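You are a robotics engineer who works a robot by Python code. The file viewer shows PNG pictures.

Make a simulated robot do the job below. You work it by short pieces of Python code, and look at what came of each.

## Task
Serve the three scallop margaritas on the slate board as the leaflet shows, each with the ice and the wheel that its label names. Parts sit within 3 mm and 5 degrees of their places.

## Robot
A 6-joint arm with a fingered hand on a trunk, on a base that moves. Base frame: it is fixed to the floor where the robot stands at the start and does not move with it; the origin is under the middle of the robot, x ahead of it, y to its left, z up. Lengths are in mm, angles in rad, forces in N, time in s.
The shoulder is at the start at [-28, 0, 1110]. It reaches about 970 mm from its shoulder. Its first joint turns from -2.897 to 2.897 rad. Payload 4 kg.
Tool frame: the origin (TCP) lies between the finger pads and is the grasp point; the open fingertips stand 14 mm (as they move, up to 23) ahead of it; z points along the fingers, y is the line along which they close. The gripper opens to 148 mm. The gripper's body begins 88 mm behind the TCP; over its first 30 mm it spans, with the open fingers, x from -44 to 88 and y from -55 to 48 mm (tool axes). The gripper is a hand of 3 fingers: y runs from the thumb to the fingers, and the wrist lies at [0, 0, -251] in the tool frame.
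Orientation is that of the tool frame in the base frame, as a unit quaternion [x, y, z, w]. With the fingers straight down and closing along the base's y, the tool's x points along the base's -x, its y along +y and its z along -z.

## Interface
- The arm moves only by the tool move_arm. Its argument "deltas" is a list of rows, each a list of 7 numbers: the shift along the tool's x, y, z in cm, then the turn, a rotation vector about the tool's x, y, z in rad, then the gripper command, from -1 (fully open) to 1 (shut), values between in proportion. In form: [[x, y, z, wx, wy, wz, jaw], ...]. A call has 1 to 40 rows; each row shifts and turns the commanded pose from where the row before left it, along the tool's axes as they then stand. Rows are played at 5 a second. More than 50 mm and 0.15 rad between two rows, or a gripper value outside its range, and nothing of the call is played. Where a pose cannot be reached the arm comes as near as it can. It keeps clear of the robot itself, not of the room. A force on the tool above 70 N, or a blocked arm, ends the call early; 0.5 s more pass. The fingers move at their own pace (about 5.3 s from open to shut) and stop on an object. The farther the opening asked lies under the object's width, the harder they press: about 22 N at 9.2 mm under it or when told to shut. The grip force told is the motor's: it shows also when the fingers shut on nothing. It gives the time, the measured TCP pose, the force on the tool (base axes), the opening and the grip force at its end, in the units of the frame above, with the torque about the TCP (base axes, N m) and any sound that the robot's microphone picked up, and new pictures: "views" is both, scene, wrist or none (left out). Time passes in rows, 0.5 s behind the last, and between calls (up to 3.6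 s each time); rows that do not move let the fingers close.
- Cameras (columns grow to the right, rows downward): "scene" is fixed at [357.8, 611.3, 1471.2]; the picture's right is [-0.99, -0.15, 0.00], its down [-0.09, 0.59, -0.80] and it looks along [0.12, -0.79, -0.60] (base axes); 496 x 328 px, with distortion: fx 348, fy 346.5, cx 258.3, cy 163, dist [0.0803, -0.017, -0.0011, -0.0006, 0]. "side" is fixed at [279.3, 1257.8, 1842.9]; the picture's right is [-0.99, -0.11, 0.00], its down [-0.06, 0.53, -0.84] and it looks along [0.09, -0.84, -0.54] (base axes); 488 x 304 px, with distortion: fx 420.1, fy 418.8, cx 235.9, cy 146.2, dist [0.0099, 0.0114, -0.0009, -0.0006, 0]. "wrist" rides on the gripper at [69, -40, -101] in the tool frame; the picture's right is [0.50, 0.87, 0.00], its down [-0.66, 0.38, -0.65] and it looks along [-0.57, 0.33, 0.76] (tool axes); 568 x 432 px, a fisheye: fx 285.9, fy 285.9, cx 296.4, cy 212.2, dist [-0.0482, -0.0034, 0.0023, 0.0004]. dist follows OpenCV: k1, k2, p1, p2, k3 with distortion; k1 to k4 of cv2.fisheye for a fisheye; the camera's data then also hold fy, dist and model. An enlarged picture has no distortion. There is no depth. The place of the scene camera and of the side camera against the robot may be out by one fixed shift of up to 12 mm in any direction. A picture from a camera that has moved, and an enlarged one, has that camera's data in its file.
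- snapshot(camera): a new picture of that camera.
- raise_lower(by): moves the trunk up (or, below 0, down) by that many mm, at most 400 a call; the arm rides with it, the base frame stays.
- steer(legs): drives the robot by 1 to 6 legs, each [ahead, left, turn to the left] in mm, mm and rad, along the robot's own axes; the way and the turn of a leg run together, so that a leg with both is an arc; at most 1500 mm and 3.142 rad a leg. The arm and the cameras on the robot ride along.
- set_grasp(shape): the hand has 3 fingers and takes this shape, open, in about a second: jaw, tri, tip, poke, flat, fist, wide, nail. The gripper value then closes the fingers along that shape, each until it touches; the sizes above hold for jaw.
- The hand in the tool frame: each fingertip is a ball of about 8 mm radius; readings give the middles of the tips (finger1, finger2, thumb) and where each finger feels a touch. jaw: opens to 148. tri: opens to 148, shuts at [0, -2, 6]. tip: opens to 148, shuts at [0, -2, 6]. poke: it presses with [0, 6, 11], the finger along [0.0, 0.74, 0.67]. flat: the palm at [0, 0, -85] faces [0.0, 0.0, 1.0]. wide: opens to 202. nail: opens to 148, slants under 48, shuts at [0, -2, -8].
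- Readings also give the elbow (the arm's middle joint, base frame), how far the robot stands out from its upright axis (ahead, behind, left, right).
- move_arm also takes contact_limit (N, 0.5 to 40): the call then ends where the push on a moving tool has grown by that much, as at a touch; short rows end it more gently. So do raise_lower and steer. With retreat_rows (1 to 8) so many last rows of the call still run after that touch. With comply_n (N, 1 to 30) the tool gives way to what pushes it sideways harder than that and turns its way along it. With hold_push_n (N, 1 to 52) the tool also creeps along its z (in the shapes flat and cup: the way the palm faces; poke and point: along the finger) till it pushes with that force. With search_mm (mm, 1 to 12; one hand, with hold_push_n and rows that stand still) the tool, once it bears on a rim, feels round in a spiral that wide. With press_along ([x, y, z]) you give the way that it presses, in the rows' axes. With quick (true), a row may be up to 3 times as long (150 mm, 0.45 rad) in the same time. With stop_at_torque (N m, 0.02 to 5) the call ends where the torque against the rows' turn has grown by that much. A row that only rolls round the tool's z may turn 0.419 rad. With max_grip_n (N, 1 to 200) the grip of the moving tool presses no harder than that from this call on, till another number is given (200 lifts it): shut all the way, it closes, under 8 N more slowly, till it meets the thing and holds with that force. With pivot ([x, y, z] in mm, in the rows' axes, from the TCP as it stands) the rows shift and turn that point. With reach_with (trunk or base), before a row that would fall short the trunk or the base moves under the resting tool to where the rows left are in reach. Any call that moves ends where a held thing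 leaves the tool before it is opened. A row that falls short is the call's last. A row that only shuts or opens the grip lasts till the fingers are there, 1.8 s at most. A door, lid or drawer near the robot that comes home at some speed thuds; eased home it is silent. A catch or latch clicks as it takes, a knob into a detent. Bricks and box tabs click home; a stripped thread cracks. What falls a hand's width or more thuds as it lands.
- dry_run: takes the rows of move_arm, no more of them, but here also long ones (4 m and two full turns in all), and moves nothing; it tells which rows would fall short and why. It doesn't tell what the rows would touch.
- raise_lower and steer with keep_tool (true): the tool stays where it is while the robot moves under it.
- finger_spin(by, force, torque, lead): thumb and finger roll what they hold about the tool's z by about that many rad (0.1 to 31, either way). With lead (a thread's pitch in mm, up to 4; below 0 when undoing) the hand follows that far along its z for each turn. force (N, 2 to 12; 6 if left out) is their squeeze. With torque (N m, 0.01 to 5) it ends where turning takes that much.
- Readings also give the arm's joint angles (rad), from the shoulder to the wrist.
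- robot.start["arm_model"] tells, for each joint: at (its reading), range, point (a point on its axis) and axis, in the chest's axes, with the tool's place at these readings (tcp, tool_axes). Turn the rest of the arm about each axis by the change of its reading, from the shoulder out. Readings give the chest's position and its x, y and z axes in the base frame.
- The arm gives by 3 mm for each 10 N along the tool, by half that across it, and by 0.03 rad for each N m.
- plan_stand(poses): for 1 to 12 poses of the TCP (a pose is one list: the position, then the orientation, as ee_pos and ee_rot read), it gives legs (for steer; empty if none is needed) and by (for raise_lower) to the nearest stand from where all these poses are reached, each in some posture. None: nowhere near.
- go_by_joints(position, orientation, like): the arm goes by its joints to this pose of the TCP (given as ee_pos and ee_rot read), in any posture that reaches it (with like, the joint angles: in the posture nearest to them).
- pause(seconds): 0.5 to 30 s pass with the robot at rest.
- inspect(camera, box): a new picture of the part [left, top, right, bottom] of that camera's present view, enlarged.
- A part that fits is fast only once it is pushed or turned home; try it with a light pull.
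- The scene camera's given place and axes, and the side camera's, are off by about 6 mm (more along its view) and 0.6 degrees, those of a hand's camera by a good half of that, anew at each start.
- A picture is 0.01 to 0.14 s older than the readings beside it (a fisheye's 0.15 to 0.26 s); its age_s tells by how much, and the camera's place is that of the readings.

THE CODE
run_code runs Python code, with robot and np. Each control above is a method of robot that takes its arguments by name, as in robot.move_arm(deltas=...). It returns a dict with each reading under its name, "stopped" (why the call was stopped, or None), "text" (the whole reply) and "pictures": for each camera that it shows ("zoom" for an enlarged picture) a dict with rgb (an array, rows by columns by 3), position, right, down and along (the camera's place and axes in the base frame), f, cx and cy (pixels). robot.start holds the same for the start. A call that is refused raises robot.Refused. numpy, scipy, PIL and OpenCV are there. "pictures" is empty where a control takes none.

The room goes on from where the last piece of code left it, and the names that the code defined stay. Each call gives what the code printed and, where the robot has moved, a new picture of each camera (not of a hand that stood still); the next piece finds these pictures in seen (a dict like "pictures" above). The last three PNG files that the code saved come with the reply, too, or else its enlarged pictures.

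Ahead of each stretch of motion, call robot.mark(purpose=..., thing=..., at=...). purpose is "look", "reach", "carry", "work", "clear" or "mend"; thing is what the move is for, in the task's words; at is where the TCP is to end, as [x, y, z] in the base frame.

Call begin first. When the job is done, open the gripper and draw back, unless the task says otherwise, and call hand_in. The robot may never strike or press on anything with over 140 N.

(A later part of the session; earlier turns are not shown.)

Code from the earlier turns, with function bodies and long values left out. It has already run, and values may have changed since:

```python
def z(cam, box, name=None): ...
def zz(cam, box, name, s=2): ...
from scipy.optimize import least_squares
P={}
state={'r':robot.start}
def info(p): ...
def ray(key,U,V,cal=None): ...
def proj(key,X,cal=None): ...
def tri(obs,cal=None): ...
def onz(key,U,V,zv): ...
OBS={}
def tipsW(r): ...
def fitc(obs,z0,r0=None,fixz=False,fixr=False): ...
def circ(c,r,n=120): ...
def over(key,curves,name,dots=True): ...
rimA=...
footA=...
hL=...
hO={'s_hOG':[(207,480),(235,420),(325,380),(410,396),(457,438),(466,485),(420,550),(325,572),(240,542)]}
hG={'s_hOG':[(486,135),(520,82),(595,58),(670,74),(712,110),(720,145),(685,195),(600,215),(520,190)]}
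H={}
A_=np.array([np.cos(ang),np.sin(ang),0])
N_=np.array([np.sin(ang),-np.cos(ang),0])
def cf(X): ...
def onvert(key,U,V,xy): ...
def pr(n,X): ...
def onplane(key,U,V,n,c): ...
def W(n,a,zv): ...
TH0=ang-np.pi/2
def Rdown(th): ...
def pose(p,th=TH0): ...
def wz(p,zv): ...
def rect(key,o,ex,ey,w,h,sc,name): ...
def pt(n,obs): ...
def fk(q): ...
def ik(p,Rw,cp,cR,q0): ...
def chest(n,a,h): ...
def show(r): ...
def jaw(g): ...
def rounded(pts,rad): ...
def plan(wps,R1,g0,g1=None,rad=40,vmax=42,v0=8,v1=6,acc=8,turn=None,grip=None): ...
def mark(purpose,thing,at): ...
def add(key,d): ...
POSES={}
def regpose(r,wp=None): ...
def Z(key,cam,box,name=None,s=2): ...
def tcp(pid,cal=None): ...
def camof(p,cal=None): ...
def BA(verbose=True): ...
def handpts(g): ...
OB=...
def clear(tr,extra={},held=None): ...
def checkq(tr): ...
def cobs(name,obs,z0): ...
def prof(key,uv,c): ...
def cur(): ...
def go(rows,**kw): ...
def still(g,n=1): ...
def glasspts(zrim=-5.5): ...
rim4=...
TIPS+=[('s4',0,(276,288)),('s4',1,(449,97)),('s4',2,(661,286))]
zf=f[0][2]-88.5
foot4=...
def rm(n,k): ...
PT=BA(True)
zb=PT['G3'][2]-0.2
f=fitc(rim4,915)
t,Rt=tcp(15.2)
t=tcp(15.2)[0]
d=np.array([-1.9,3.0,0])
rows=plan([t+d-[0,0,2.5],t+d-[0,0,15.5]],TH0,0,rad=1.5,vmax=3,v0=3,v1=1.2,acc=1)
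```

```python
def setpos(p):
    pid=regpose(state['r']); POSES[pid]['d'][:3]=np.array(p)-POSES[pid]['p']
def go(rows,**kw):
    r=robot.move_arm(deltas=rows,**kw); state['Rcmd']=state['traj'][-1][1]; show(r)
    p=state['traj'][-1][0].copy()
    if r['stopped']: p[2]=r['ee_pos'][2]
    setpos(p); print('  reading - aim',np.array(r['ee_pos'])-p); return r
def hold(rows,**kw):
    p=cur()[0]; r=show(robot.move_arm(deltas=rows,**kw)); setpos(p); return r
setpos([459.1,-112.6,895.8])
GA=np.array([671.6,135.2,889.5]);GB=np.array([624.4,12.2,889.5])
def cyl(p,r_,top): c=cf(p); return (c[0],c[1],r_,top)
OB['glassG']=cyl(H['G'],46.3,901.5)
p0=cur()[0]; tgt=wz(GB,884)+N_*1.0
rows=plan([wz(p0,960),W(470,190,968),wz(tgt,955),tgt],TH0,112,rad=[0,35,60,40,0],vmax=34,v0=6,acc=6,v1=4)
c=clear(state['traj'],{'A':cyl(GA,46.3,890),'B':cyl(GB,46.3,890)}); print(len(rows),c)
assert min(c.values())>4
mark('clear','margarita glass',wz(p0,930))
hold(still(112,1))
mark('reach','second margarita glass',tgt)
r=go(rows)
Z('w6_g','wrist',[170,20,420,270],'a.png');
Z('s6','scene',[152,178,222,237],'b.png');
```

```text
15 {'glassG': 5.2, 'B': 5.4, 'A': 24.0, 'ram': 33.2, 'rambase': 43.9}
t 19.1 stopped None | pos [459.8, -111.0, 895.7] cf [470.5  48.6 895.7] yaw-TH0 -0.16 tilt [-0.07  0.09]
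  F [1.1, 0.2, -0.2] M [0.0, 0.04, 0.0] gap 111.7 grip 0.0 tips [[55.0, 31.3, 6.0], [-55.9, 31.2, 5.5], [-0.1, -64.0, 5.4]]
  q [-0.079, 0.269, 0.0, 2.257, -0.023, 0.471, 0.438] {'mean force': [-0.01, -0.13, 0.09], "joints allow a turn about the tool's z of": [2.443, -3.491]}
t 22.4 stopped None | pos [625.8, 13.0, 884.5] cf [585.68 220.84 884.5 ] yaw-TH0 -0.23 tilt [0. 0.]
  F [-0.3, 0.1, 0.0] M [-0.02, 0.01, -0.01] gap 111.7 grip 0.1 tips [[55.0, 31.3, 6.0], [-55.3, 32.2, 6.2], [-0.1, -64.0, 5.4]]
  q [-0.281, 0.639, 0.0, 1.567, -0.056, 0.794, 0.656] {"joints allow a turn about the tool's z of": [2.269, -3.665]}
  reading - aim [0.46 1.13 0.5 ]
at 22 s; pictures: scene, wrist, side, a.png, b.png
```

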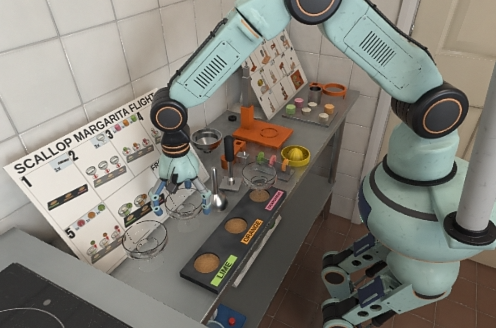

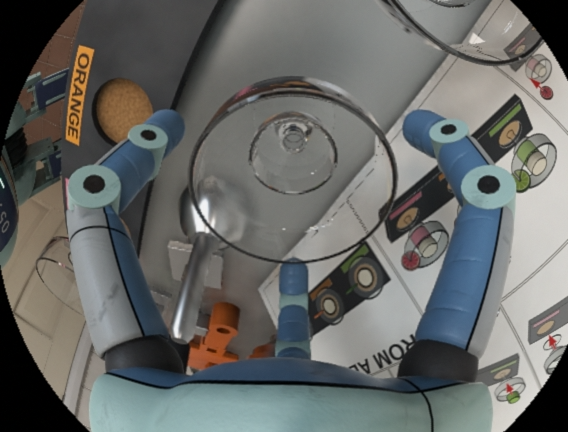

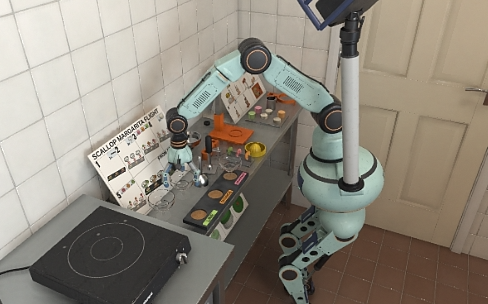

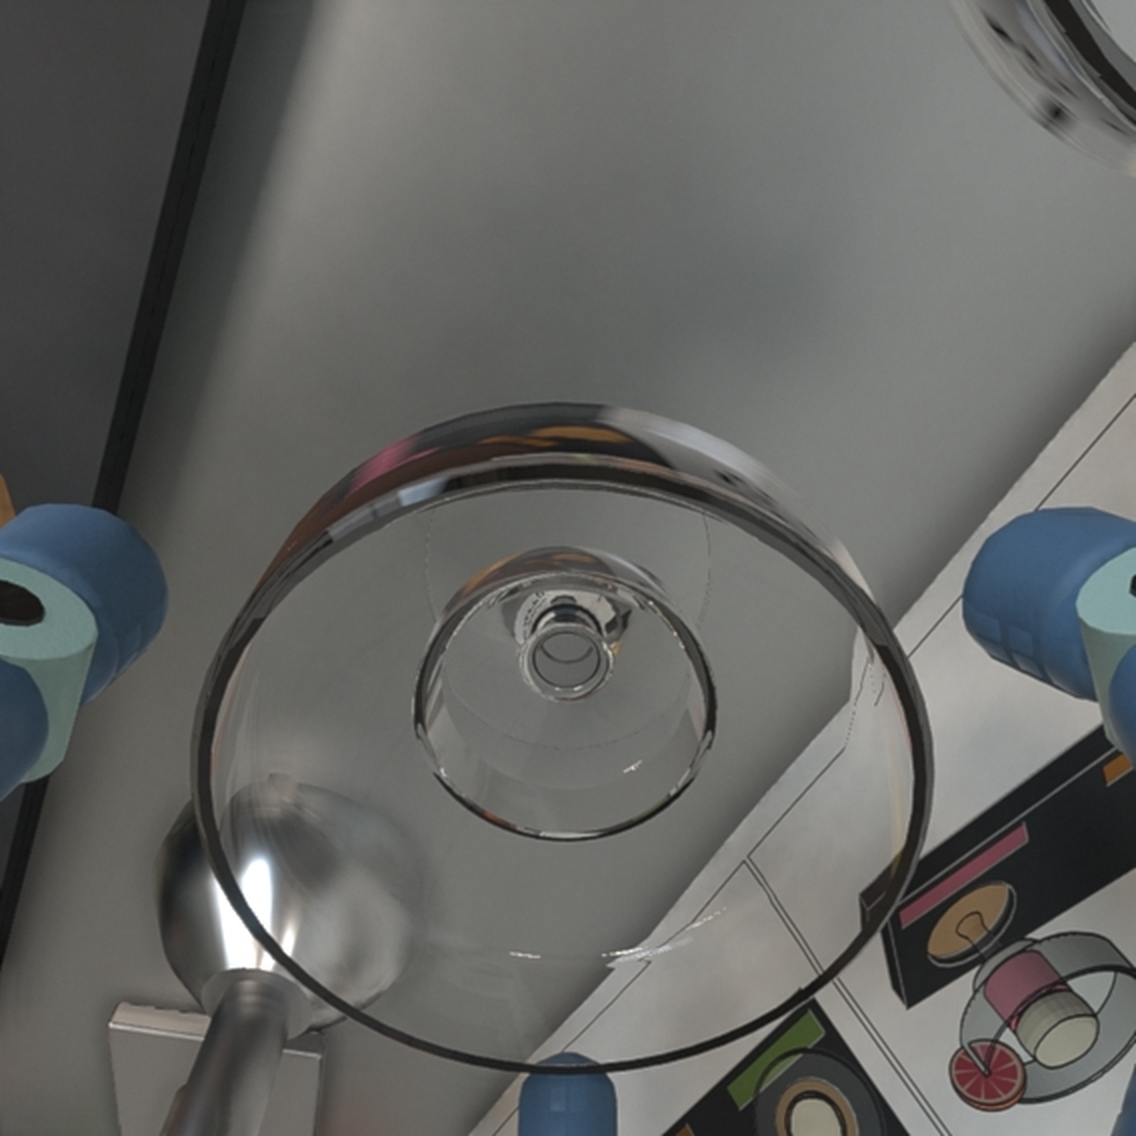

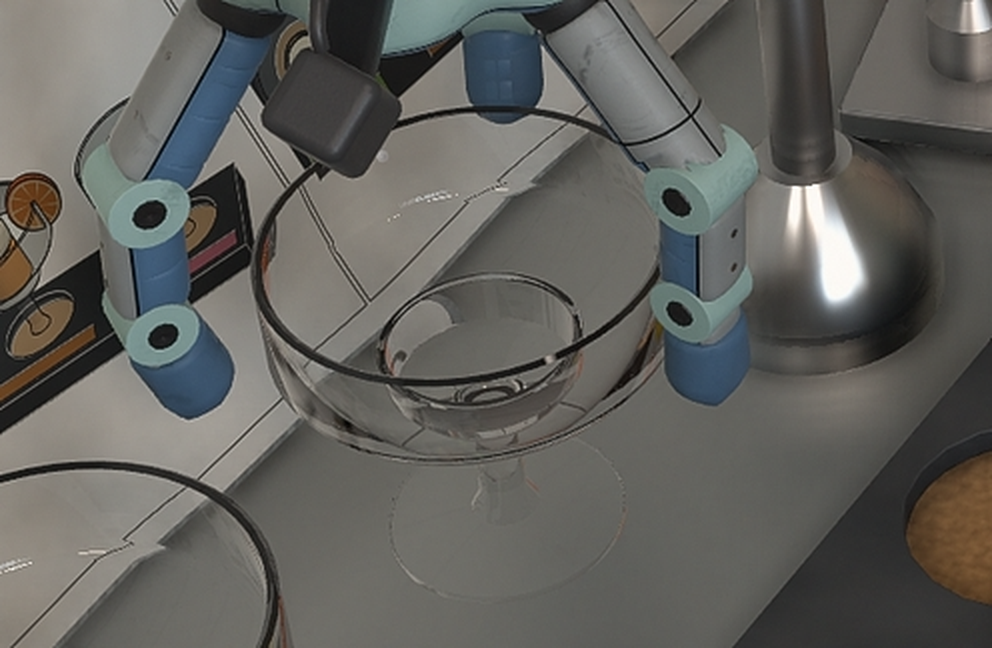

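```python
from scipy.ndimage import map_coordinates, gaussian_filter1d
def sample(key,X):
    uv=(proj(key,X)+0.5)/P[key]['s']-0.5; im=P[key]['rgb'].astype(float)
    return np.stack([map_coordinates(im[...,c],[uv[:,1],uv[:,0]],order=1,cval=np.nan) for c in range(3)],-1)
def edgepts(key,c,r0,w=3,mode='dark',n=72,angs=None):
    out=[]; rr=np.arange(r0-w-2,r0+w+2,0.05)
    for a in (np.linspace(0,2*np.pi,n,endpoint=False) if angs is None else angs):
        X=np.c_[c[0]+rr*np.cos(a),c[1]+rr*np.sin(a),np.full(len(rr),c[2])]; v=sample(key,X)
        if np.isnan(v).any(): continue
        if mode=='dark': sc=gaussian_filter1d(v.mean(1),16,order=2)*256
        else: sc=np.linalg.norm(gaussian_filter1d(v,5,axis=0,order=1),axis=1)*12
        sc[:40]=0;sc[-40:]=0; i=np.argmax(sc)
        if sc[i]>6: out.append(X[i])
    return np.array(out)
def autoc(key,c,r0,w=3,mode='dark',tol=0.45,angs=None):
    c=np.array(c[:3],float)
    for ww in (w,1.2):
        X=edgepts(key,c,r0,ww,mode,angs=angs)
        s=least_squares(lambda x:np.linalg.norm(X[:,:2]-x[:2],axis=1)-x[2],[c[0],c[1],r0],loss='cauchy',f_scale=.3); c[:2]=s.x[:2]; r0=s.x[2]
    X=X[np.abs(s.fun)<tol]; return [tuple(v) for v in proj(key,X)]
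def intool(X,pid=None):
    t,Rt=tcp(state['r']['t'] if pid is None else pid); return Rt.T@(np.array(X[:3])-t)
o={k:autoc(k,GB,45.2) for k in ['w6_g','s_gB']}; print({k:len(v) for k,v in o.items()})
f=fitc({'w6_g':o['w6_g']},889.5,45.1,fixr=True); print(f,intool(f[0]),fitc({'s_gB':o['s_gB']},889.5,fixz=True))
cobs('gB',o,889.5); TIPS+=[('s6',0,(194,376)),('s6',1,(505,85)),('s6',2,(707,365))]
Z('w6_l','wrist',[50,30,170,190],'b.png');
mark('reach','second margarita glass',cur()[0])
r=hold(still(0,2),max_grip_n=8)
Z('w7_g','wrist',[170,20,420,270]);Z('s7','scene',[152,178,222,237]);
o={k:autoc(k,GB,45.2) for k in ['w7_g','s7']}
f=fitc({'w7_g':o['w7_g']},889.5,45.1,fixr=True); print(f,intool(f[0]),fitc({'s7':o['s7']},889.5,fixz=True))
over('w7_g',[circ(f[0],45.1)],'a.png')
```

```text
{'w6_g': 62, 's_gB': 65}
(array([624.72,  14.16, 887.51,  45.1 ]), 0.18) [ 1.95 -1.36 -3.51] (array([624.46,  12.07, 889.5 ,  45.26]), 0.19)
t 24.1 stopped None | pos [625.7, 13.0, 884.6] cf [585.59 220.81 884.6 ] yaw-TH0 -0.23 tilt [0. 0.]
  F [-0.4, -0.3, 0.7] M [0.05, 0.01, -0.01] gap 90.4 grip 7.9 tips [[45.0, 26.4, 6.3], [-44.3, 24.7, 5.9], [0.3, -54.9, 6.1]]
  q [-0.281, 0.639, 0.0, 1.569, -0.054, 0.794, 0.656] {'mean force': [-0.01, -0.03, -0.11], 'touch': [[39.8, 22.6, 6.4], [-38.7, 22.0, 5.7], [-0.1, -48.9, 5.4]], "joints allow a turn about the tool's z of": [2.269, -3.665]}
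(array([623.45,  13.05, 888.87,  45.1 ]), 0.21) [ 0.47 -2.18 -4.87] (array([623.06,  11.07, 889.5 ,  45.25]), 0.16)
at 24 s; pictures: scene, wrist, side, b.png, a.png
```

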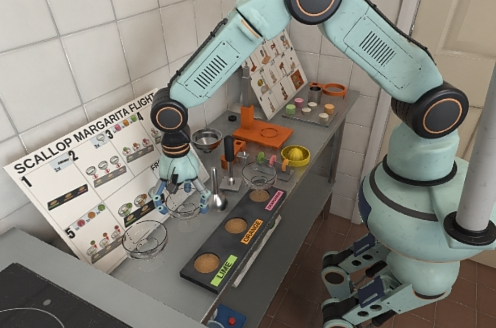

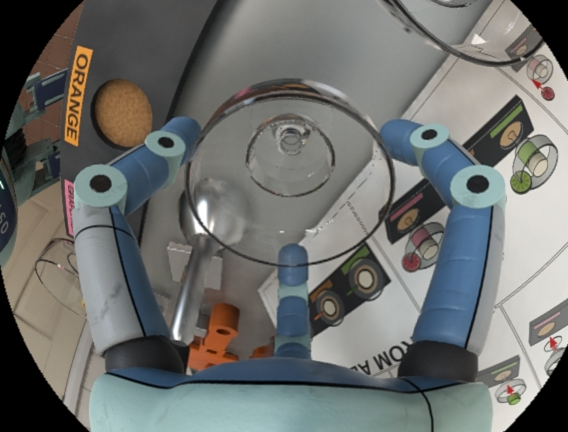

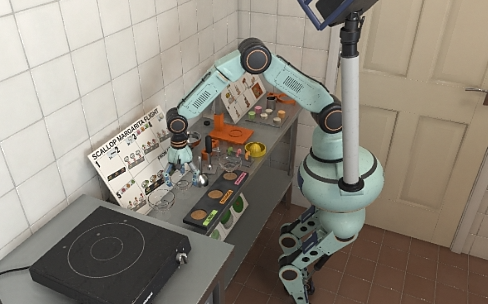

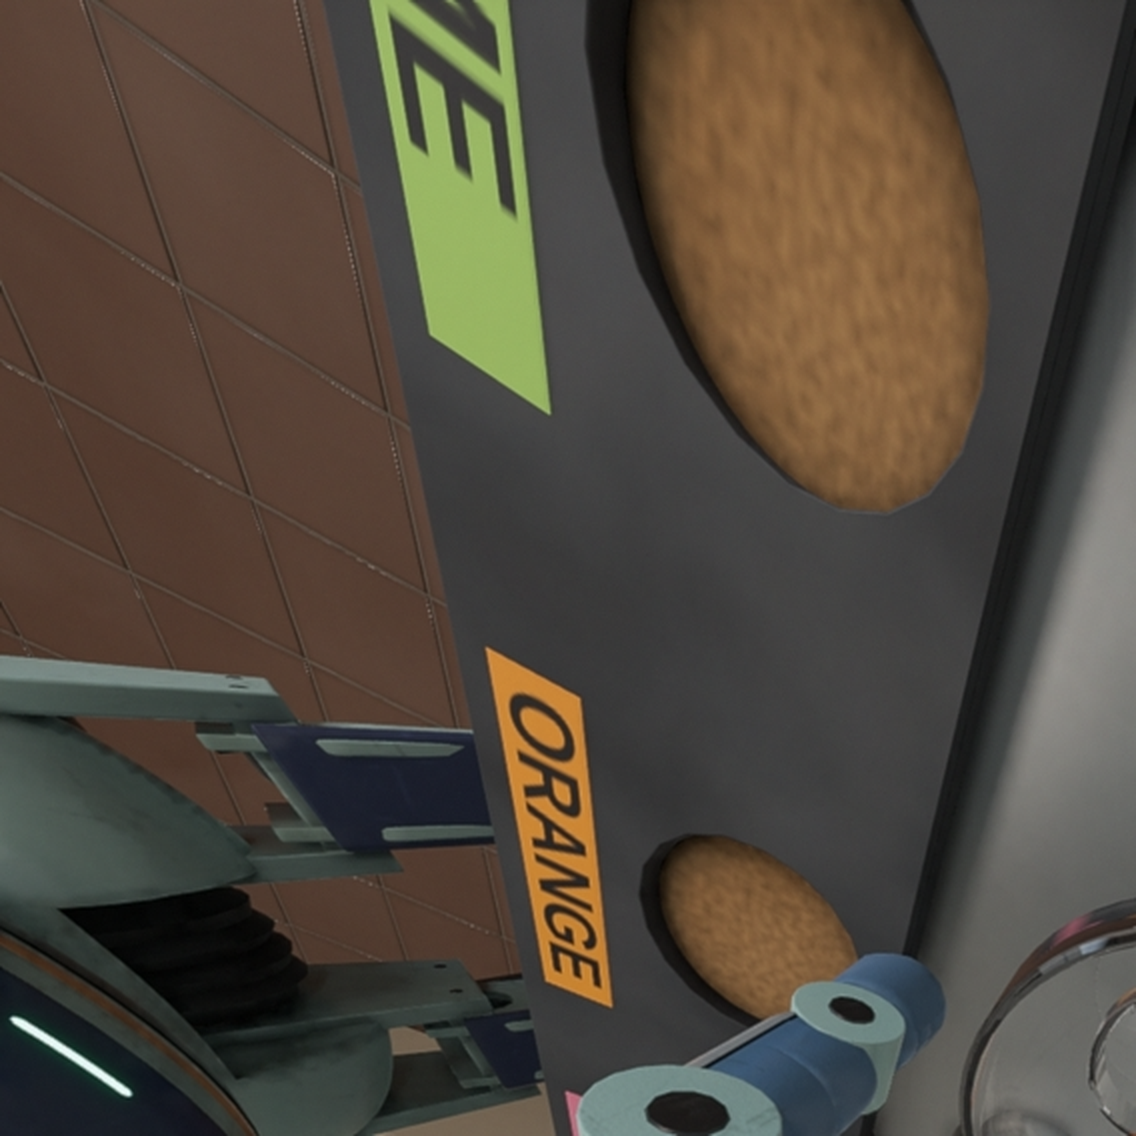

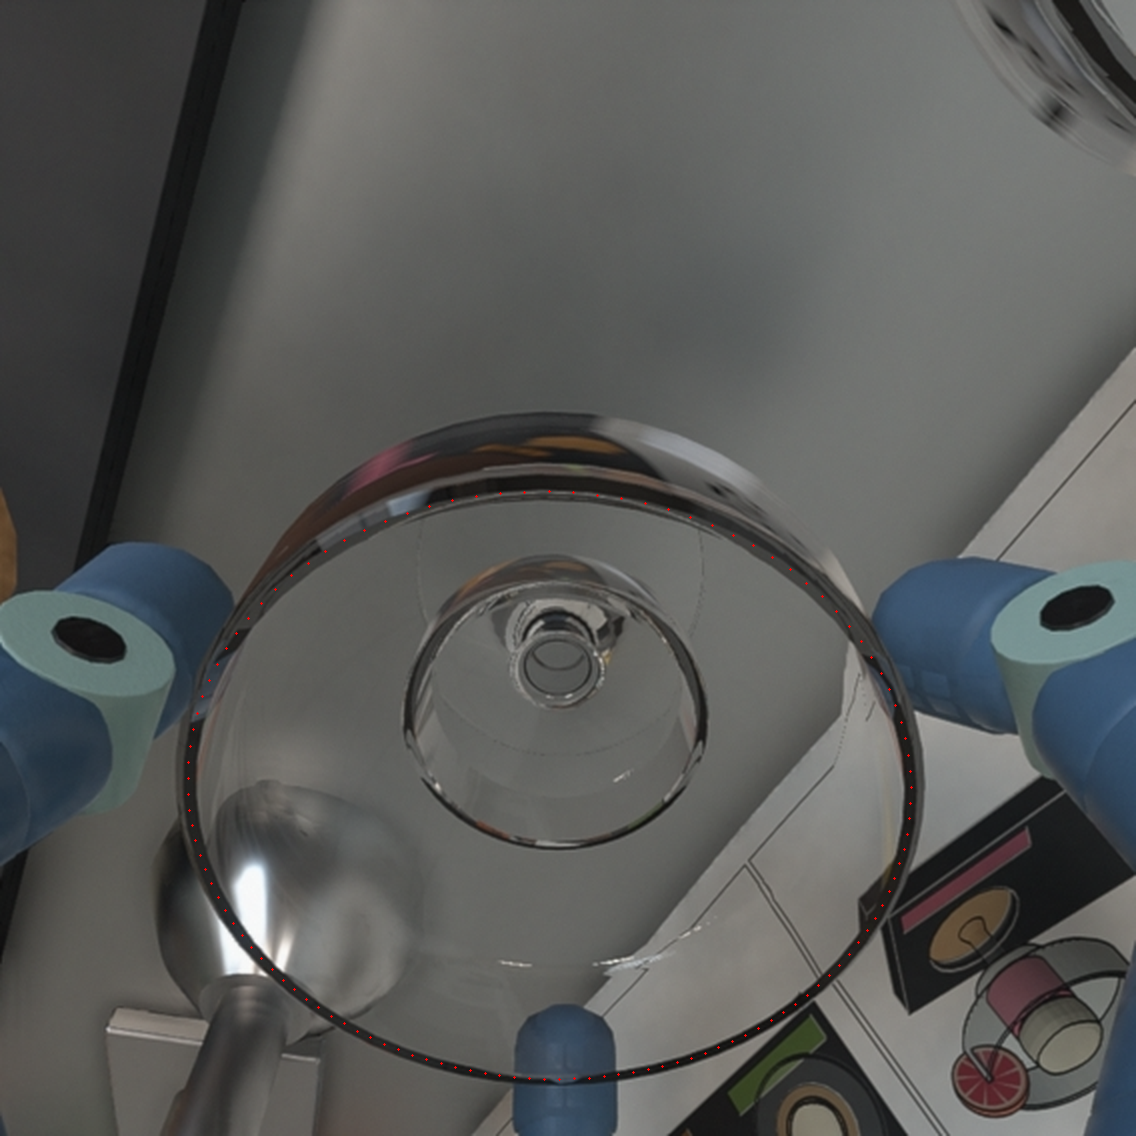

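```python
add('w6_l',{'L2':(429,334),'L1':(551,415),'O3':(485,646),'O4':(580,697),'O2':(547,982),'O1':(613,1007)})
PT=BA(False)
def holes():
    zb=PT['G3'][2]-0.2
    for n,h in zip('LOG',[hL,hO,hG]):
        f=fitc(h,zb,fixz=True); H[n]=f[0][:3]; print(n,f,cf(H[n]))
holes()
g=fitc({'s7':o['s7']},PT['gB'][2],fixz=True)[0][:3]; p0=tcp(22.4)[0]; setpos(p0); print(g,p0,intool(g))
hov=wz(p0+H['O']-g,p0[2]+24.5)
rows=plan([wz(p0,935),wz(hov,935),hov],TH0,0,rad=[0,24,22,0],vmax=24,v0=5,acc=4,v1=4)
c=clear([(p,R_,90) for p,R_,g_ in state['traj']],{'A':cyl(GA,46.3,890)},held=glasspts()); print(len(rows),c)
assert min(c.values())>5
mark('carry','second margarita glass',wz(hov,896))
r=go(rows)
Z('w8_g','wrist',[170,20,420,270],'a.png');Z('s8','scene',[200,175,270,240],'b.png');Z('s8f','scene',[220,212,252,238],'c.png');
zr=PT['gB'][2]+24.5
o={k:autoc(k,wz(H['O'],zr),45.2) for k in ['w8_g','s8']}
for k in o: print(k,fitc({k:o[k]},zr,fixz=True))
print(proj('w8_g',[PT['O3'],PT['O4']]))
```

```text
scene [ 1.47 10.73  0.23] [0.71 0.37 0.14] 
side [-6.17  6.17  4.04] [0.04 0.06 0.36] 
wrist [1.43 2.96 1.46] [ 0.21  0.17 -0.42] 
0.0 [ 4.52  0.57 -1.88] [-0.01  0.01 -0.04] [ 0.04  1.15 -0.62]
1.7 [0.2  3.6  0.24] [ 0.03  0.16 -0.11] [-0.17 -0.62  0.76]
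7.2 [-0.43  0.72 -0.23] [-0.08  0.04  0.08] [ 0.89 -0.75  0.04]
15.2 [ 0.33 -0.96  0.42] [-0.35 -0.    0.17] [-0.    0.27 -0.11]
22.4 [-0.27 -1.81  0.31] [-0.08  0.02  0.04] [ 1.5  -0.06 -0.99]
tip [ 8.55 -0.12] cost 89.23125153698378
L (array([541.93, 132.94, 819.65,  29.05]), 0.17) [466.62 305.97 819.65]
O (array([499.06,  11.13, 819.65,  28.95]), 0.4) [466.81 176.83 819.65]
G (array([ 457.16, -109.93,  819.65,   28.91]), 0.23) [467.66  48.73 819.65]
[623.64  12.05 889.06] [625.53  11.19 884.81] [ 0.17 -2.07 -4.25]
12 {'ram': 26.2, 'glassG': 31.8, 'A': 33.0, 'leaf1': 34.0, 'rambase': 36.0}
t 27.0 stopped None | pos [499.9, 13.4, 907.6] cf [466.85 179.26 907.6 ] yaw-TH0 -0.23 tilt [0.19 0.13]
  F [-0.8, 0.9, -1.3] M [0.01, 0.02, -0.02] gap 90.3 grip 7.9 tips [[45.3, 24.8, 5.1], [-44.3, 24.7, 5.9], [0.3, -54.9, 6.1]]
  q [-0.361, 0.367, 0.0, 2.026, -0.089, 0.613, 0.77] {'touch': [[41.1, 21.8, 6.1], [-38.9, 22.1, 6.6], [0.0, -48.8, 5.9]], "joints allow a turn about the tool's z of": [2.094, -3.665]}
  reading - aim [-1.05  3.13 -1.71]
w8_g (array([499.2 ,  10.99, 913.56,  45.59]), 0.2)
s8 (array([499.16,  12.72, 913.56,  45.25]), 0.19)
[[392.42 179.95]
 [487.56 242.04]]
at 27 s; pictures: scene, wrist, side, a.png, b.png, c.png
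```

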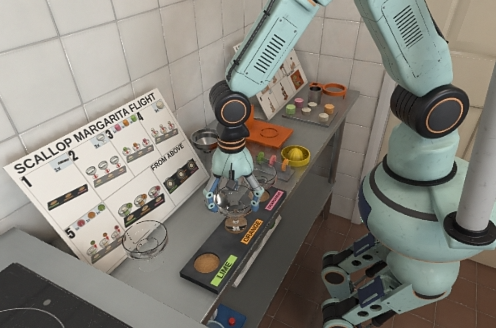

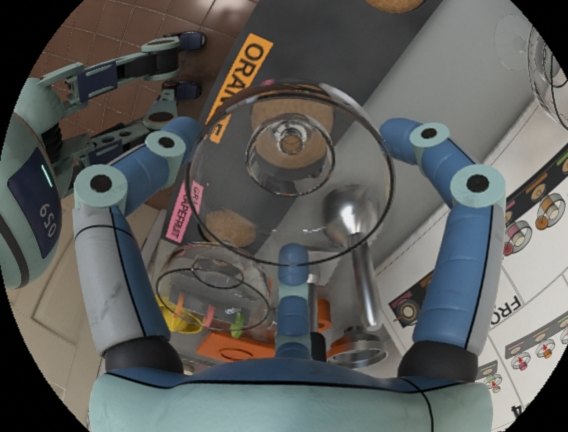

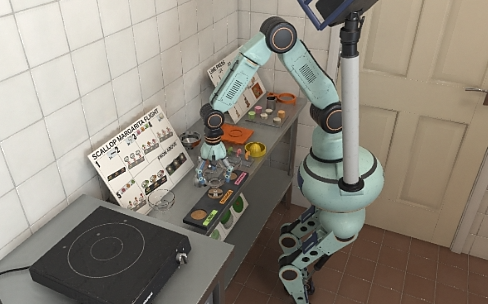

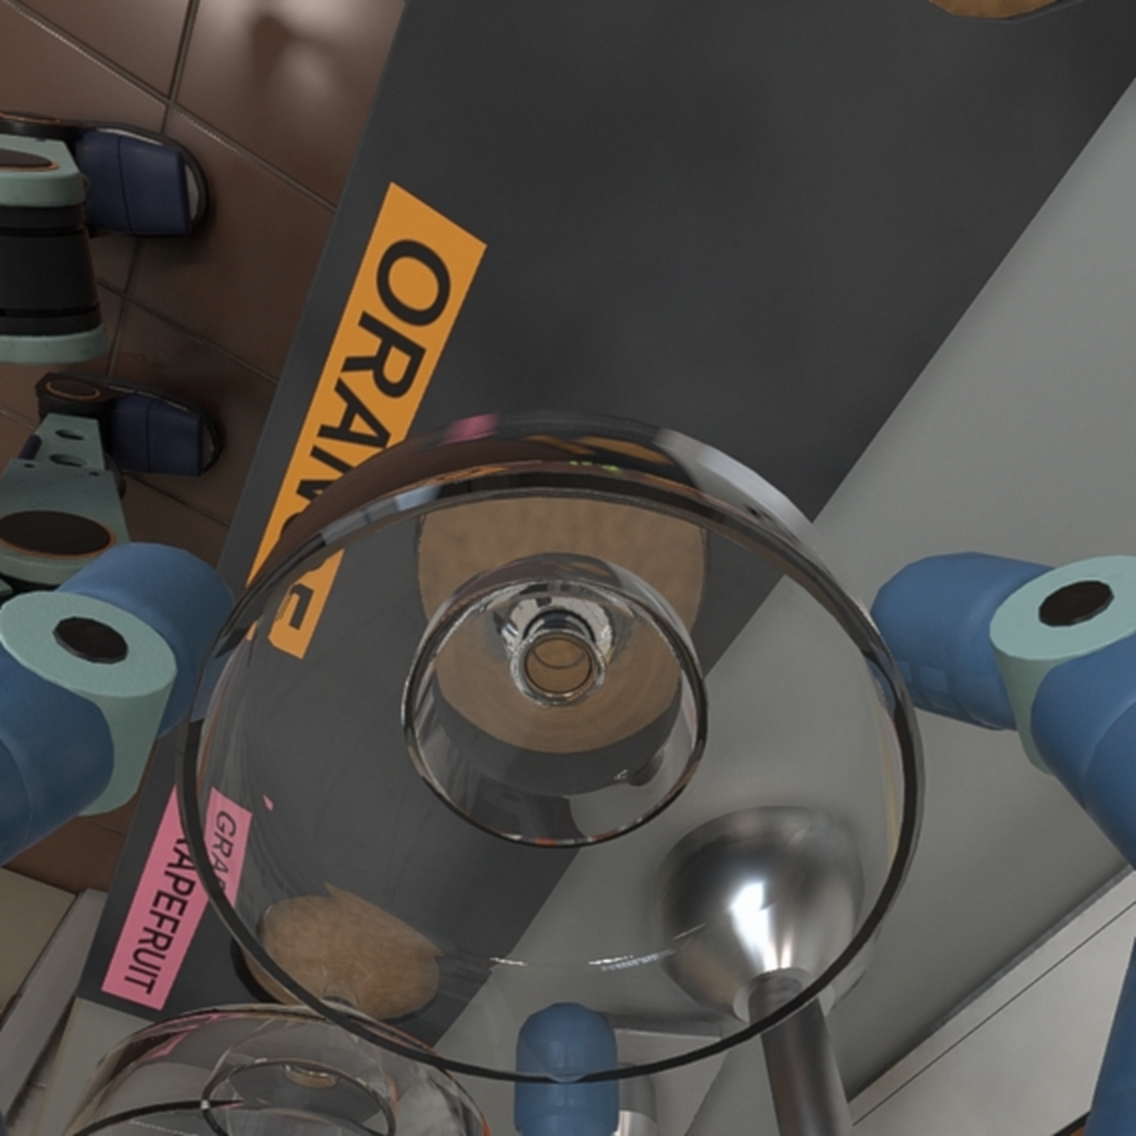

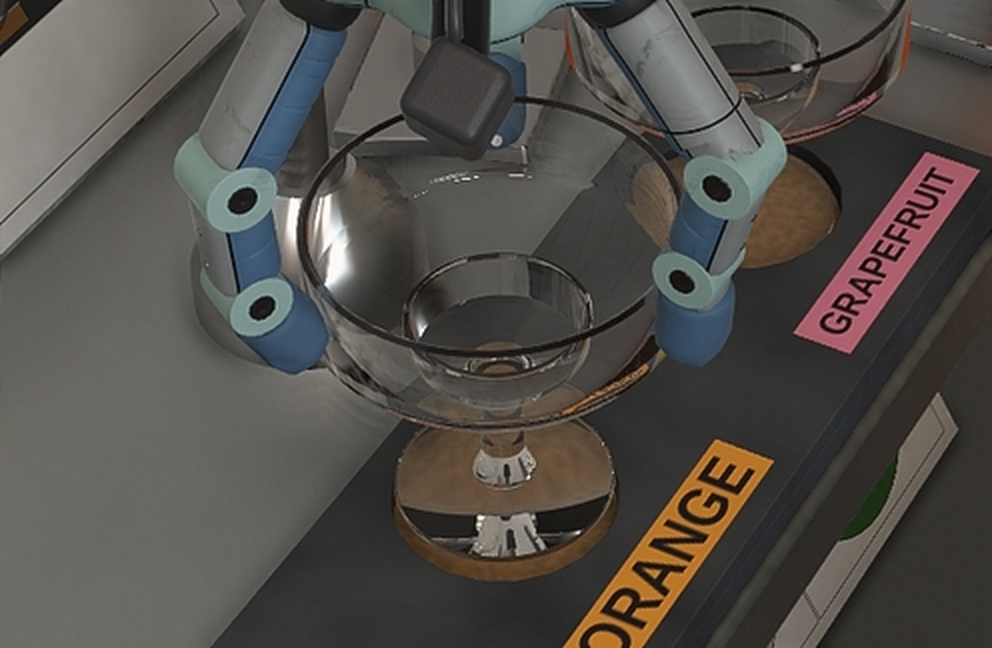

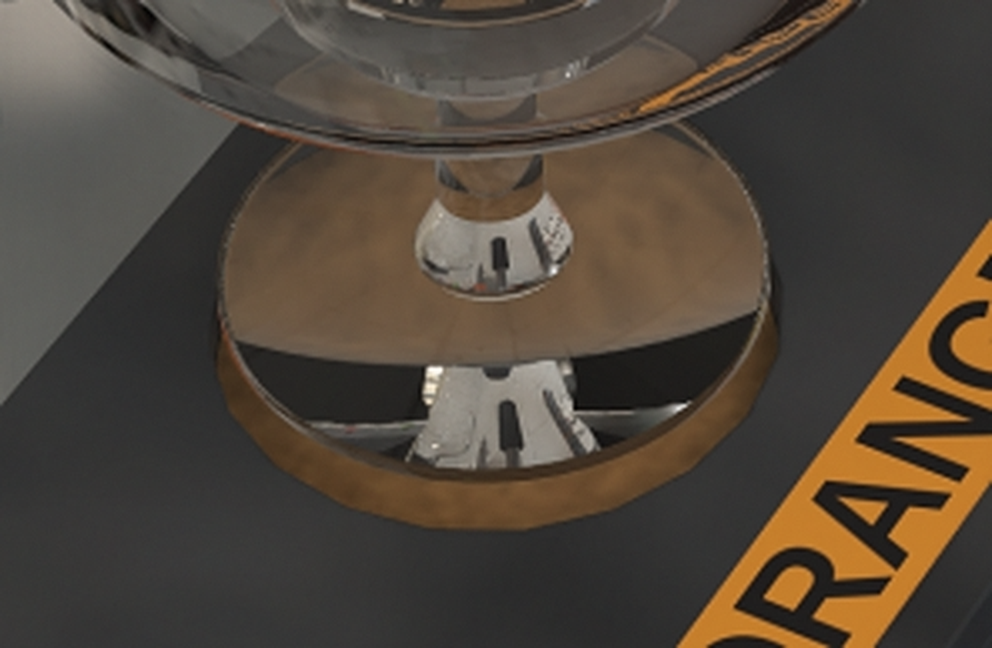

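```python
def loc(obs,tips=[]):
    pid=state['r']['t']; q=POSES[pid]; d0=np.r_[q['d'][:3]*0.6,0,0,0]
    def res(d):
        cal={pid:d}; r=[]
        for k,X,uv in obs:
            X=PT[X] if isinstance(X,str) else X
            p=P[k]; mmpp=abs((X-p['position'])@p['along'])/(p['f']*p['s']); r+=list((proj(k,X,cal)[0]-uv)/np.hypot(1.2,.3/mmpp))
        for k,i,uv in tips:
            p=P[k]; t,Rt=tcp(pid,cal); Xk=t+Rt@q['tips'][i]; mmpp=abs((Xk-p['position'])@p['along'])/(p['f']*p['s']); r+=list((proj(k,Xk,cal)[0]-uv)*mmpp/.7)
        return np.r_[r,(d-d0)/[1.5,1.5,1.2,.002,.002,.002]]
    s=least_squares(res,d0,loss='soft_l1',x_scale='jac'); q['d']=s.x; print('loc',tcp(pid)[0],'d',s.x[:3],np.degrees(s.x[3:]),'res',s.fun[:-6])
loc([('w8_g','O3',(391,183)),('w8_g','O4',(487,245)),('w8_g','G2',(102,991)),('w8_g','G1',(162,1010))])
f=fitc(o,zr); print(f,intool(f[0]),H['O'])
foot8={'s8f':[(222,285),(240,205),(295,135),(685,125),(740,185),(770,275),(750,345),(690,410),(600,455),(500,470),(400,463),(290,417),(235,345)]}
print(fitc(foot8,f[0][2]-86,fixz=True))
```

```text
loc [500.95  10.63 908.43] d [ 1.05 -2.77  0.83] [-0.   -0.01 -0.  ] res [ 0.14  0.03 -0.11  0.1   0.13 -0.12 -0.13  0.04]
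(array([499.25,  11.75, 912.9 ,  45.42]), 0.28) [ 0.5  -1.97 -4.48] [499.06  11.13 819.65]
(array([499.35,  11.75, 826.9 ,  27.68]), 0.34)
at 27 s; pictures: none, as the robot has not moved
```

```python
t=cur()[0]; d=np.array([-.3,-.6,0])
rows=plan([t+d-[0,0,3],t+d-[0,0,13.8]],TH0,0,rad=1.5,vmax=3.5,v0=3.5,v1=1.2,acc=1)
mark('carry','second margarita glass',t+d-[0,0,12])
r=go(rows,contact_limit=3)
Z('s9f','scene',[220,212,252,238],'a.png');
```

```text
t 28.2 stopped None | pos [501.0, 12.4, 896.3] cf [468.22 178.68 896.3 ] yaw-TH0 -0.23 tilt [0.19 0.13]
  F [0.2, 0.1, 2.4] M [0.0, 0.04, 0.0] gap 90.3 grip 7.7 tips [[45.3, 24.8, 5.1], [-44.3, 24.7, 5.9], [0.3, -54.9, 6.1]]
  q [-0.358, 0.391, 0.0, 2.03, -0.091, 0.585, 0.77] {'touch': [[40.5, 21.7, 5.9], [-38.6, 21.7, 5.7], [-0.3, -49.5, 5.8]], "joints allow a turn about the tool's z of": [2.094, -3.665]}
  reading - aim [0.35 2.37 1.67]
at 28 s; pictures: scene, wrist, side, a.png
```

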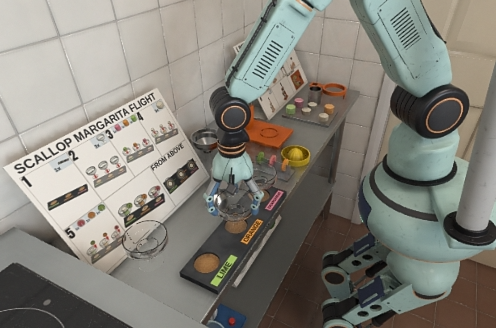

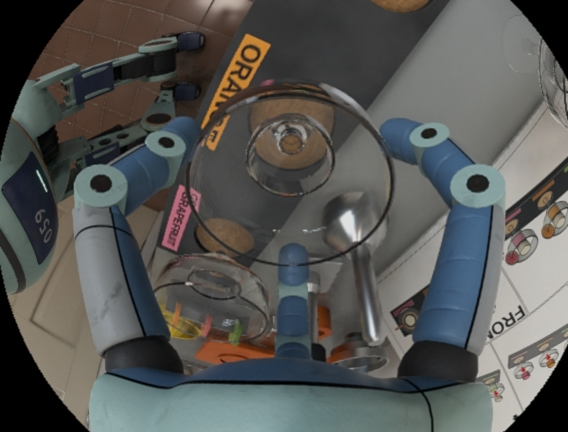

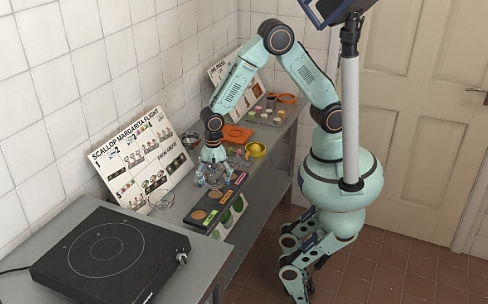

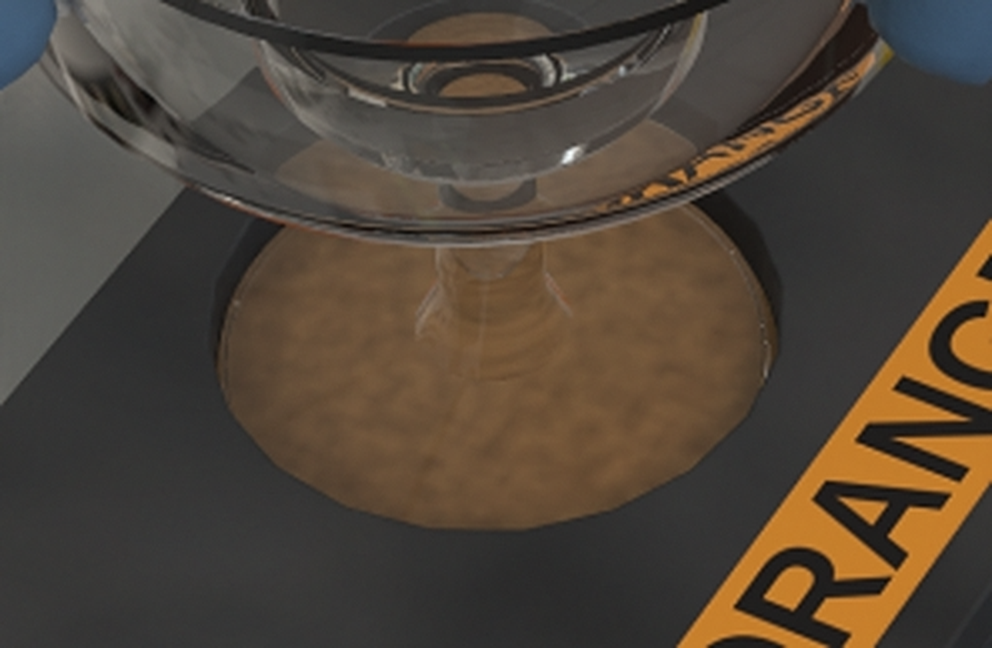

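```python
GA=PT['gA'].copy(); OB['glassO']=cyl(H['O'],46.3,901.5)
p0=cur()[0]; tgt=wz(GA,884)+N_*2.0-A_*0.5
rows=plan([wz(p0,965),wz(tgt,960),tgt],TH0,112,rad=[0,38,45,0],vmax=34,v0=6,acc=6,v1=4)
c=clear(state['traj'],{'A':cyl(GA,46.3,890)}); print(len(rows),c)
assert min(c.values())>4
mark('clear','second margarita glass',wz(p0,930))
hold(still(112,1))
mark('reach','third margarita glass',tgt)
r=go(rows)
Z('w10_g','wrist',[170,20,420,270],'a.png');
Z('w10_l','wrist',[50,60,190,260],'b.png');
o={k:autoc(k,GA,45.2) for k in ['w10_g','s_gA']}
for k in o: f=fitc({k:o[k]},GA[2],fixz=True); print(k,f,intool(f[0]))
for n in ['L1','L2','L3','L4','O3','O4']: print(n,proj('w10_l',PT[n]))
```

```text
14 {'A': 4.4, 'glassO': 5.9, 'glassG': 23.7, 'hob': 34.3, 'ram': 46.5}
t 29.6 stopped None | pos [501.2, 10.6, 894.2] cf [469.01 177.05 894.2 ] yaw-TH0 -0.23 tilt [0.19 0.13]
  F [-0.4, 0.2, 0.6] M [0.0, 0.04, 0.03] gap 111.3 grip 0.1 tips [[54.8, 31.9, 6.1], [-56.3, 31.9, 6.6], [-0.4, -64.4, 6.3]]
  q [-0.358, 0.393, 0.0, 2.032, -0.091, 0.581, 0.771] {'mean force': [0.18, 0.06, 0.77], "joints allow a turn about the tool's z of": [2.094, -3.665]}
t 32.8 stopped None | pos [675.8, 137.1, 882.1] cf [591.46 354.51 882.1 ] yaw-TH0 -0.23 tilt [0. 0.]
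  F [0.1, -0.2, -0.2] M [-0.02, 0.01, -0.02] gap 111.4 grip 0.0 tips [[54.8, 31.9, 6.1], [-56.3, 31.9, 6.6], [-0.4, -64.4, 6.3]]
  q [-0.445, 0.873, 0.0, 1.105, -0.073, 1.03, 0.819] {"joints allow a turn about the tool's z of": [2.094, -3.84]}
  reading - aim [ 1.76  1.78 -1.9 ]
w10_g (array([672.  , 138.35, 889.1 ,  44.87]), 0.15) [ 2.17 -2.94 -5.1 ]
s_gA (array([672.15, 136.38, 889.1 ,  45.36]), 0.21) [ 0.36 -2.13 -5.1 ]
L1 [[486.88 617.36]]
L2 [[372.07 573.31]]
L3 [[257.07  13.44]]
L4 [[421.37  99.66]]
O3 [[410.15 756.9 ]]
O4 [[508.66 790.48]]
at 33 s; pictures: scene, wrist, side, a.png, b.png
```

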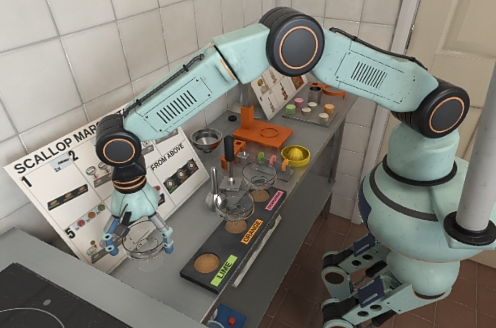

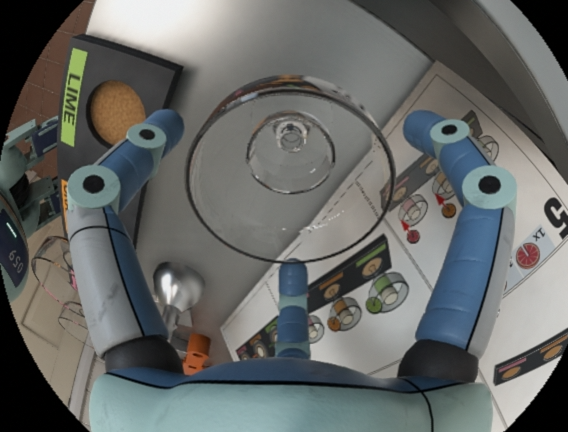

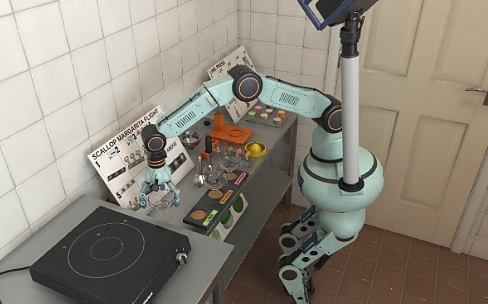

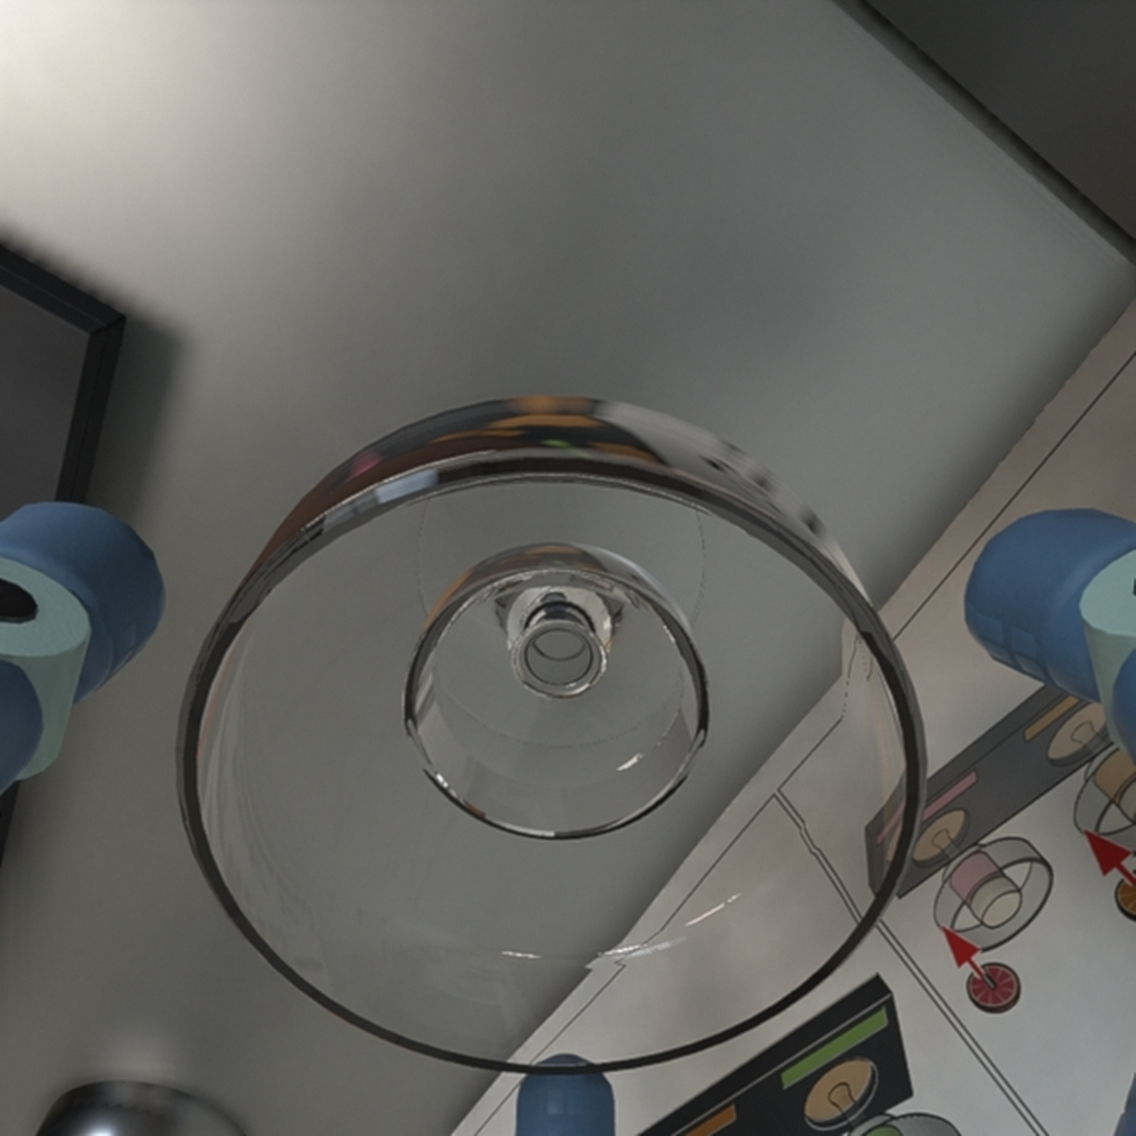

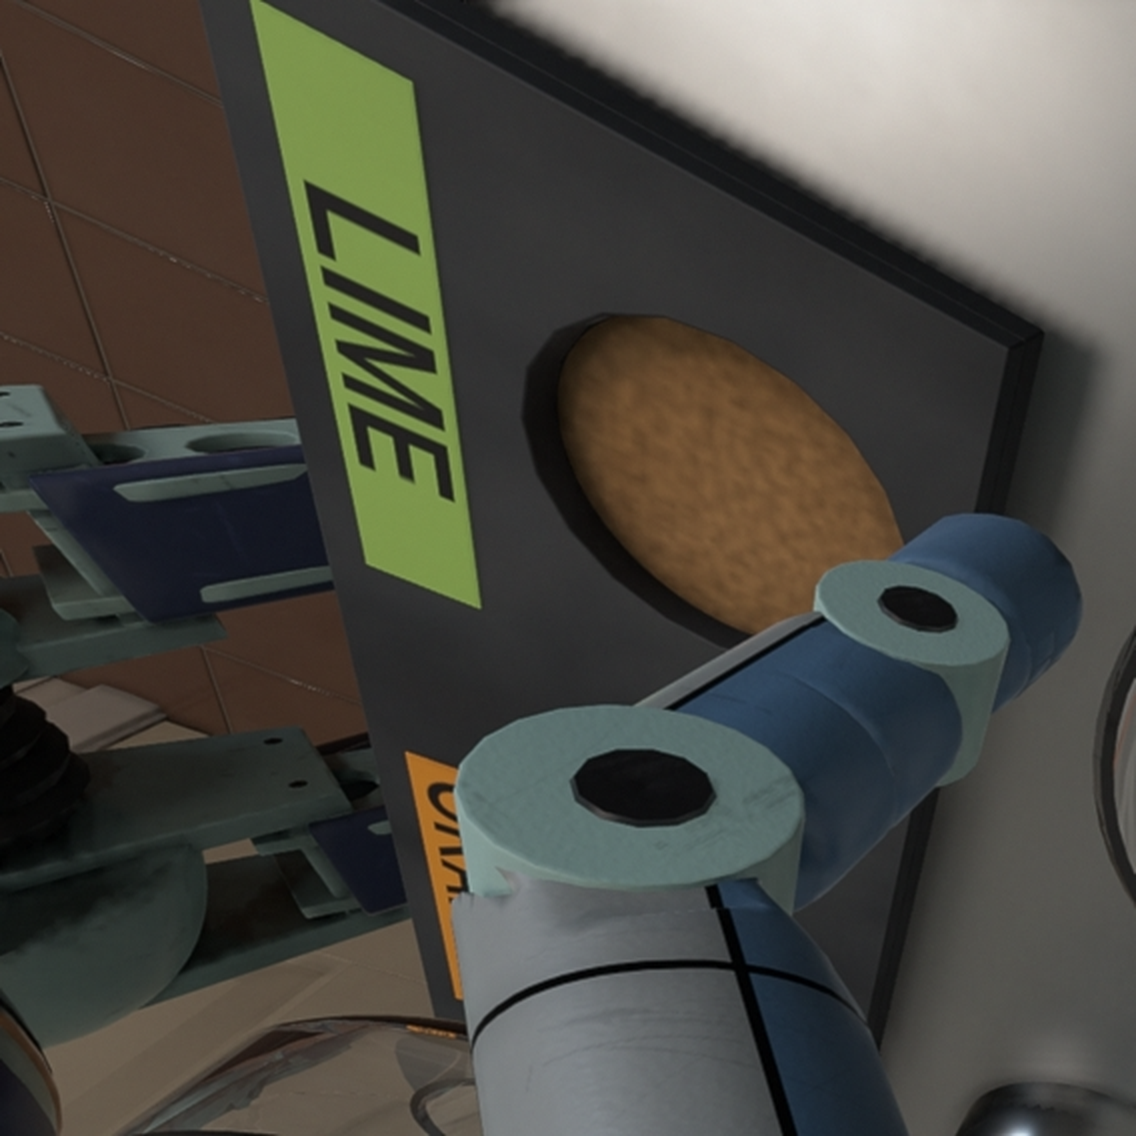

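```python
cobs('gA',o,GA[2])
add('w10_l',{'L1':(481,609),'L2':(366,564),'L4':(413,81),'O3':(405,751)})
hL['w10_l']=[(524,415),(532,365),(560,330),(610,314),(670,319),(745,349),(820,410),(885,490),(690,625),(620,582),(560,515),(535,465)]
PT=BA(False); holes(); GA=PT['gA'].copy()
r=hold(still(0,2),max_grip_n=8)
assert all(t is not None and len(t)==3 for t in r['touch']) and 87<r['finger_gap']<93
Z('w11_g','wrist',[170,20,420,270]);Z('s11','scene',[115,215,180,275])
o={k:autoc(k,GA,45.2) for k in ['w11_g','s11']}
for k in o: f=fitc({k:o[k]},GA[2],fixz=True); print(k,f,intool(f[0]))
g=fitc(o,GA[2],fixz=True)[0][:3]; p0=cur()[0]
hov=wz(p0+H['L']-g,p0[2]+24.5)
rows=plan([wz(p0,935),wz(hov,935),hov],TH0,0,rad=[0,24,22,0],vmax=24,v0=5,acc=4,v1=4)
c=clear([(p,R_,90) for p,R_,g_ in state['traj']],held=glasspts()); print(len(rows),c)
assert min(c.values())>5
mark('carry','third margarita glass',wz(hov,896))
r=go(rows)
Z('w12_g','wrist',[170,20,420,270],'a.png');Z('s12','scene',[160,200,245,280],'b.png');
zr=GA[2]+24.5
o={k:autoc(k,wz(H['L'],zr),45.2) for k in ['w12_g','s12']}
for k in o: print(k,fitc({k:o[k]},zr,fixz=True))
print(proj('w12_g',[PT[n] for n in ['L3','L4','O2','O1']]))
```

```text
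scene [ 1.04 11.49 -1.77] [0.71 0.38 0.13] 
side [-6.83  7.33  0.82] [0.06 0.08 0.35] 
wrist [1.42 3.09 1.35] [ 0.22  0.17 -0.42] 
0.0 [ 4.05  0.54 -1.99] [-0.    0.01 -0.02] [ 0.04  1.15 -0.62]
1.7 [-0.05  3.47  0.19] [ 0.02  0.17 -0.11] [-0.17 -0.62  0.76]
7.2 [-0.01  1.1  -0.35] [-0.08  0.03  0.07] [ 0.89 -0.75  0.04]
15.2 [ 0.47 -0.2   0.19] [-0.35  0.01  0.18] [-0.    0.27 -0.11]
22.4 [ 0.13 -0.74 -0.09] [-0.1   0.01  0.04] [ 1.5  -0.06 -0.99]
32.8 [-0.99 -2.16  1.44] [ 0.01  0.02 -0.01] [-0.3   1.45 -1.01]
tip [ 8.47 -0.09] cost 94.52036975829478
L (array([542.51, 134.23, 819.03,  28.88]), 0.42) [466.75 307.38 819.03]
O (array([499.32,  12.05, 819.03,  29.02]), 0.39) [466.75 177.79 819.03]
G (array([ 457.32, -109.26,  819.03,   28.96]), 0.22) [467.59  49.42 819.03]
t 34.4 stopped None | pos [675.7, 137.1, 882.6] cf [591.36 354.48 882.6 ] yaw-TH0 -0.16 tilt [0.03 0.16]
  F [-0.3, 1.1, -0.7] M [0.02, -0.01, -0.01] gap 89.8 grip 7.9 tips [[43.7, 26.5, 5.8], [-42.8, 25.2, 6.4], [0.2, -55.9, 5.7]]
  q [-0.445, 0.873, 0.0, 1.107, -0.072, 1.03, 0.819] {'mean force': [-0.2, 0.17, 0.11], 'touch': [[38.8, 22.5, 5.8], [-38.7, 22.0, 6.0], [0.0, -51.3, 6.2]], "joints allow a turn about the tool's z of": [2.094, -3.84]}
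w11_g (array([671.84, 135.25, 888.56,  45.72]), 0.15) [-0.69 -2.9  -5.02]
s11 (array([671.34, 136.28, 888.56,  45.52]), 0.16) [ 0.11 -3.72 -5.02]
12 {'leaf1': 28.9, 'glassO': 34.0, 'hob': 39.2, 'rambase': 136.8, 'ram': 140.6}
t 37.2 stopped None | pos [544.9, 136.8, 908.3] cf [468.14 310.6  908.3 ] yaw-TH0 -0.16 tilt [0.03 0.16]
  F [0.0, -0.2, -1.1] M [-0.04, -0.03, 0.04] gap 89.8 grip 8.0 tips [[43.7, 26.5, 5.8], [-42.8, 25.2, 6.4], [0.2, -55.9, 5.7]]
  q [-0.552, 0.559, 0.0, 1.674, -0.108, 0.787, 0.963] {'touch': [[39.3, 22.9, 6.8], [-38.7, 21.6, 6.1], [-0.1, -51.1, 6.8]], "joints allow a turn about the tool's z of": [1.92, -3.84]}
  reading - aim [-0.82  3.41  0.26]
w12_g (array([542.75, 133.89, 913.06,  45.65]), 0.13)
s12 (array([542.21, 135.09, 913.06,  45.44]), 0.14)
[[ 379.43  181.85]
 [ 477.19  244.22]
 [  95.73  989.52]
 [ 154.36 1008.83]]
at 37 s; pictures: scene, wrist, side, a.png, b.png
```

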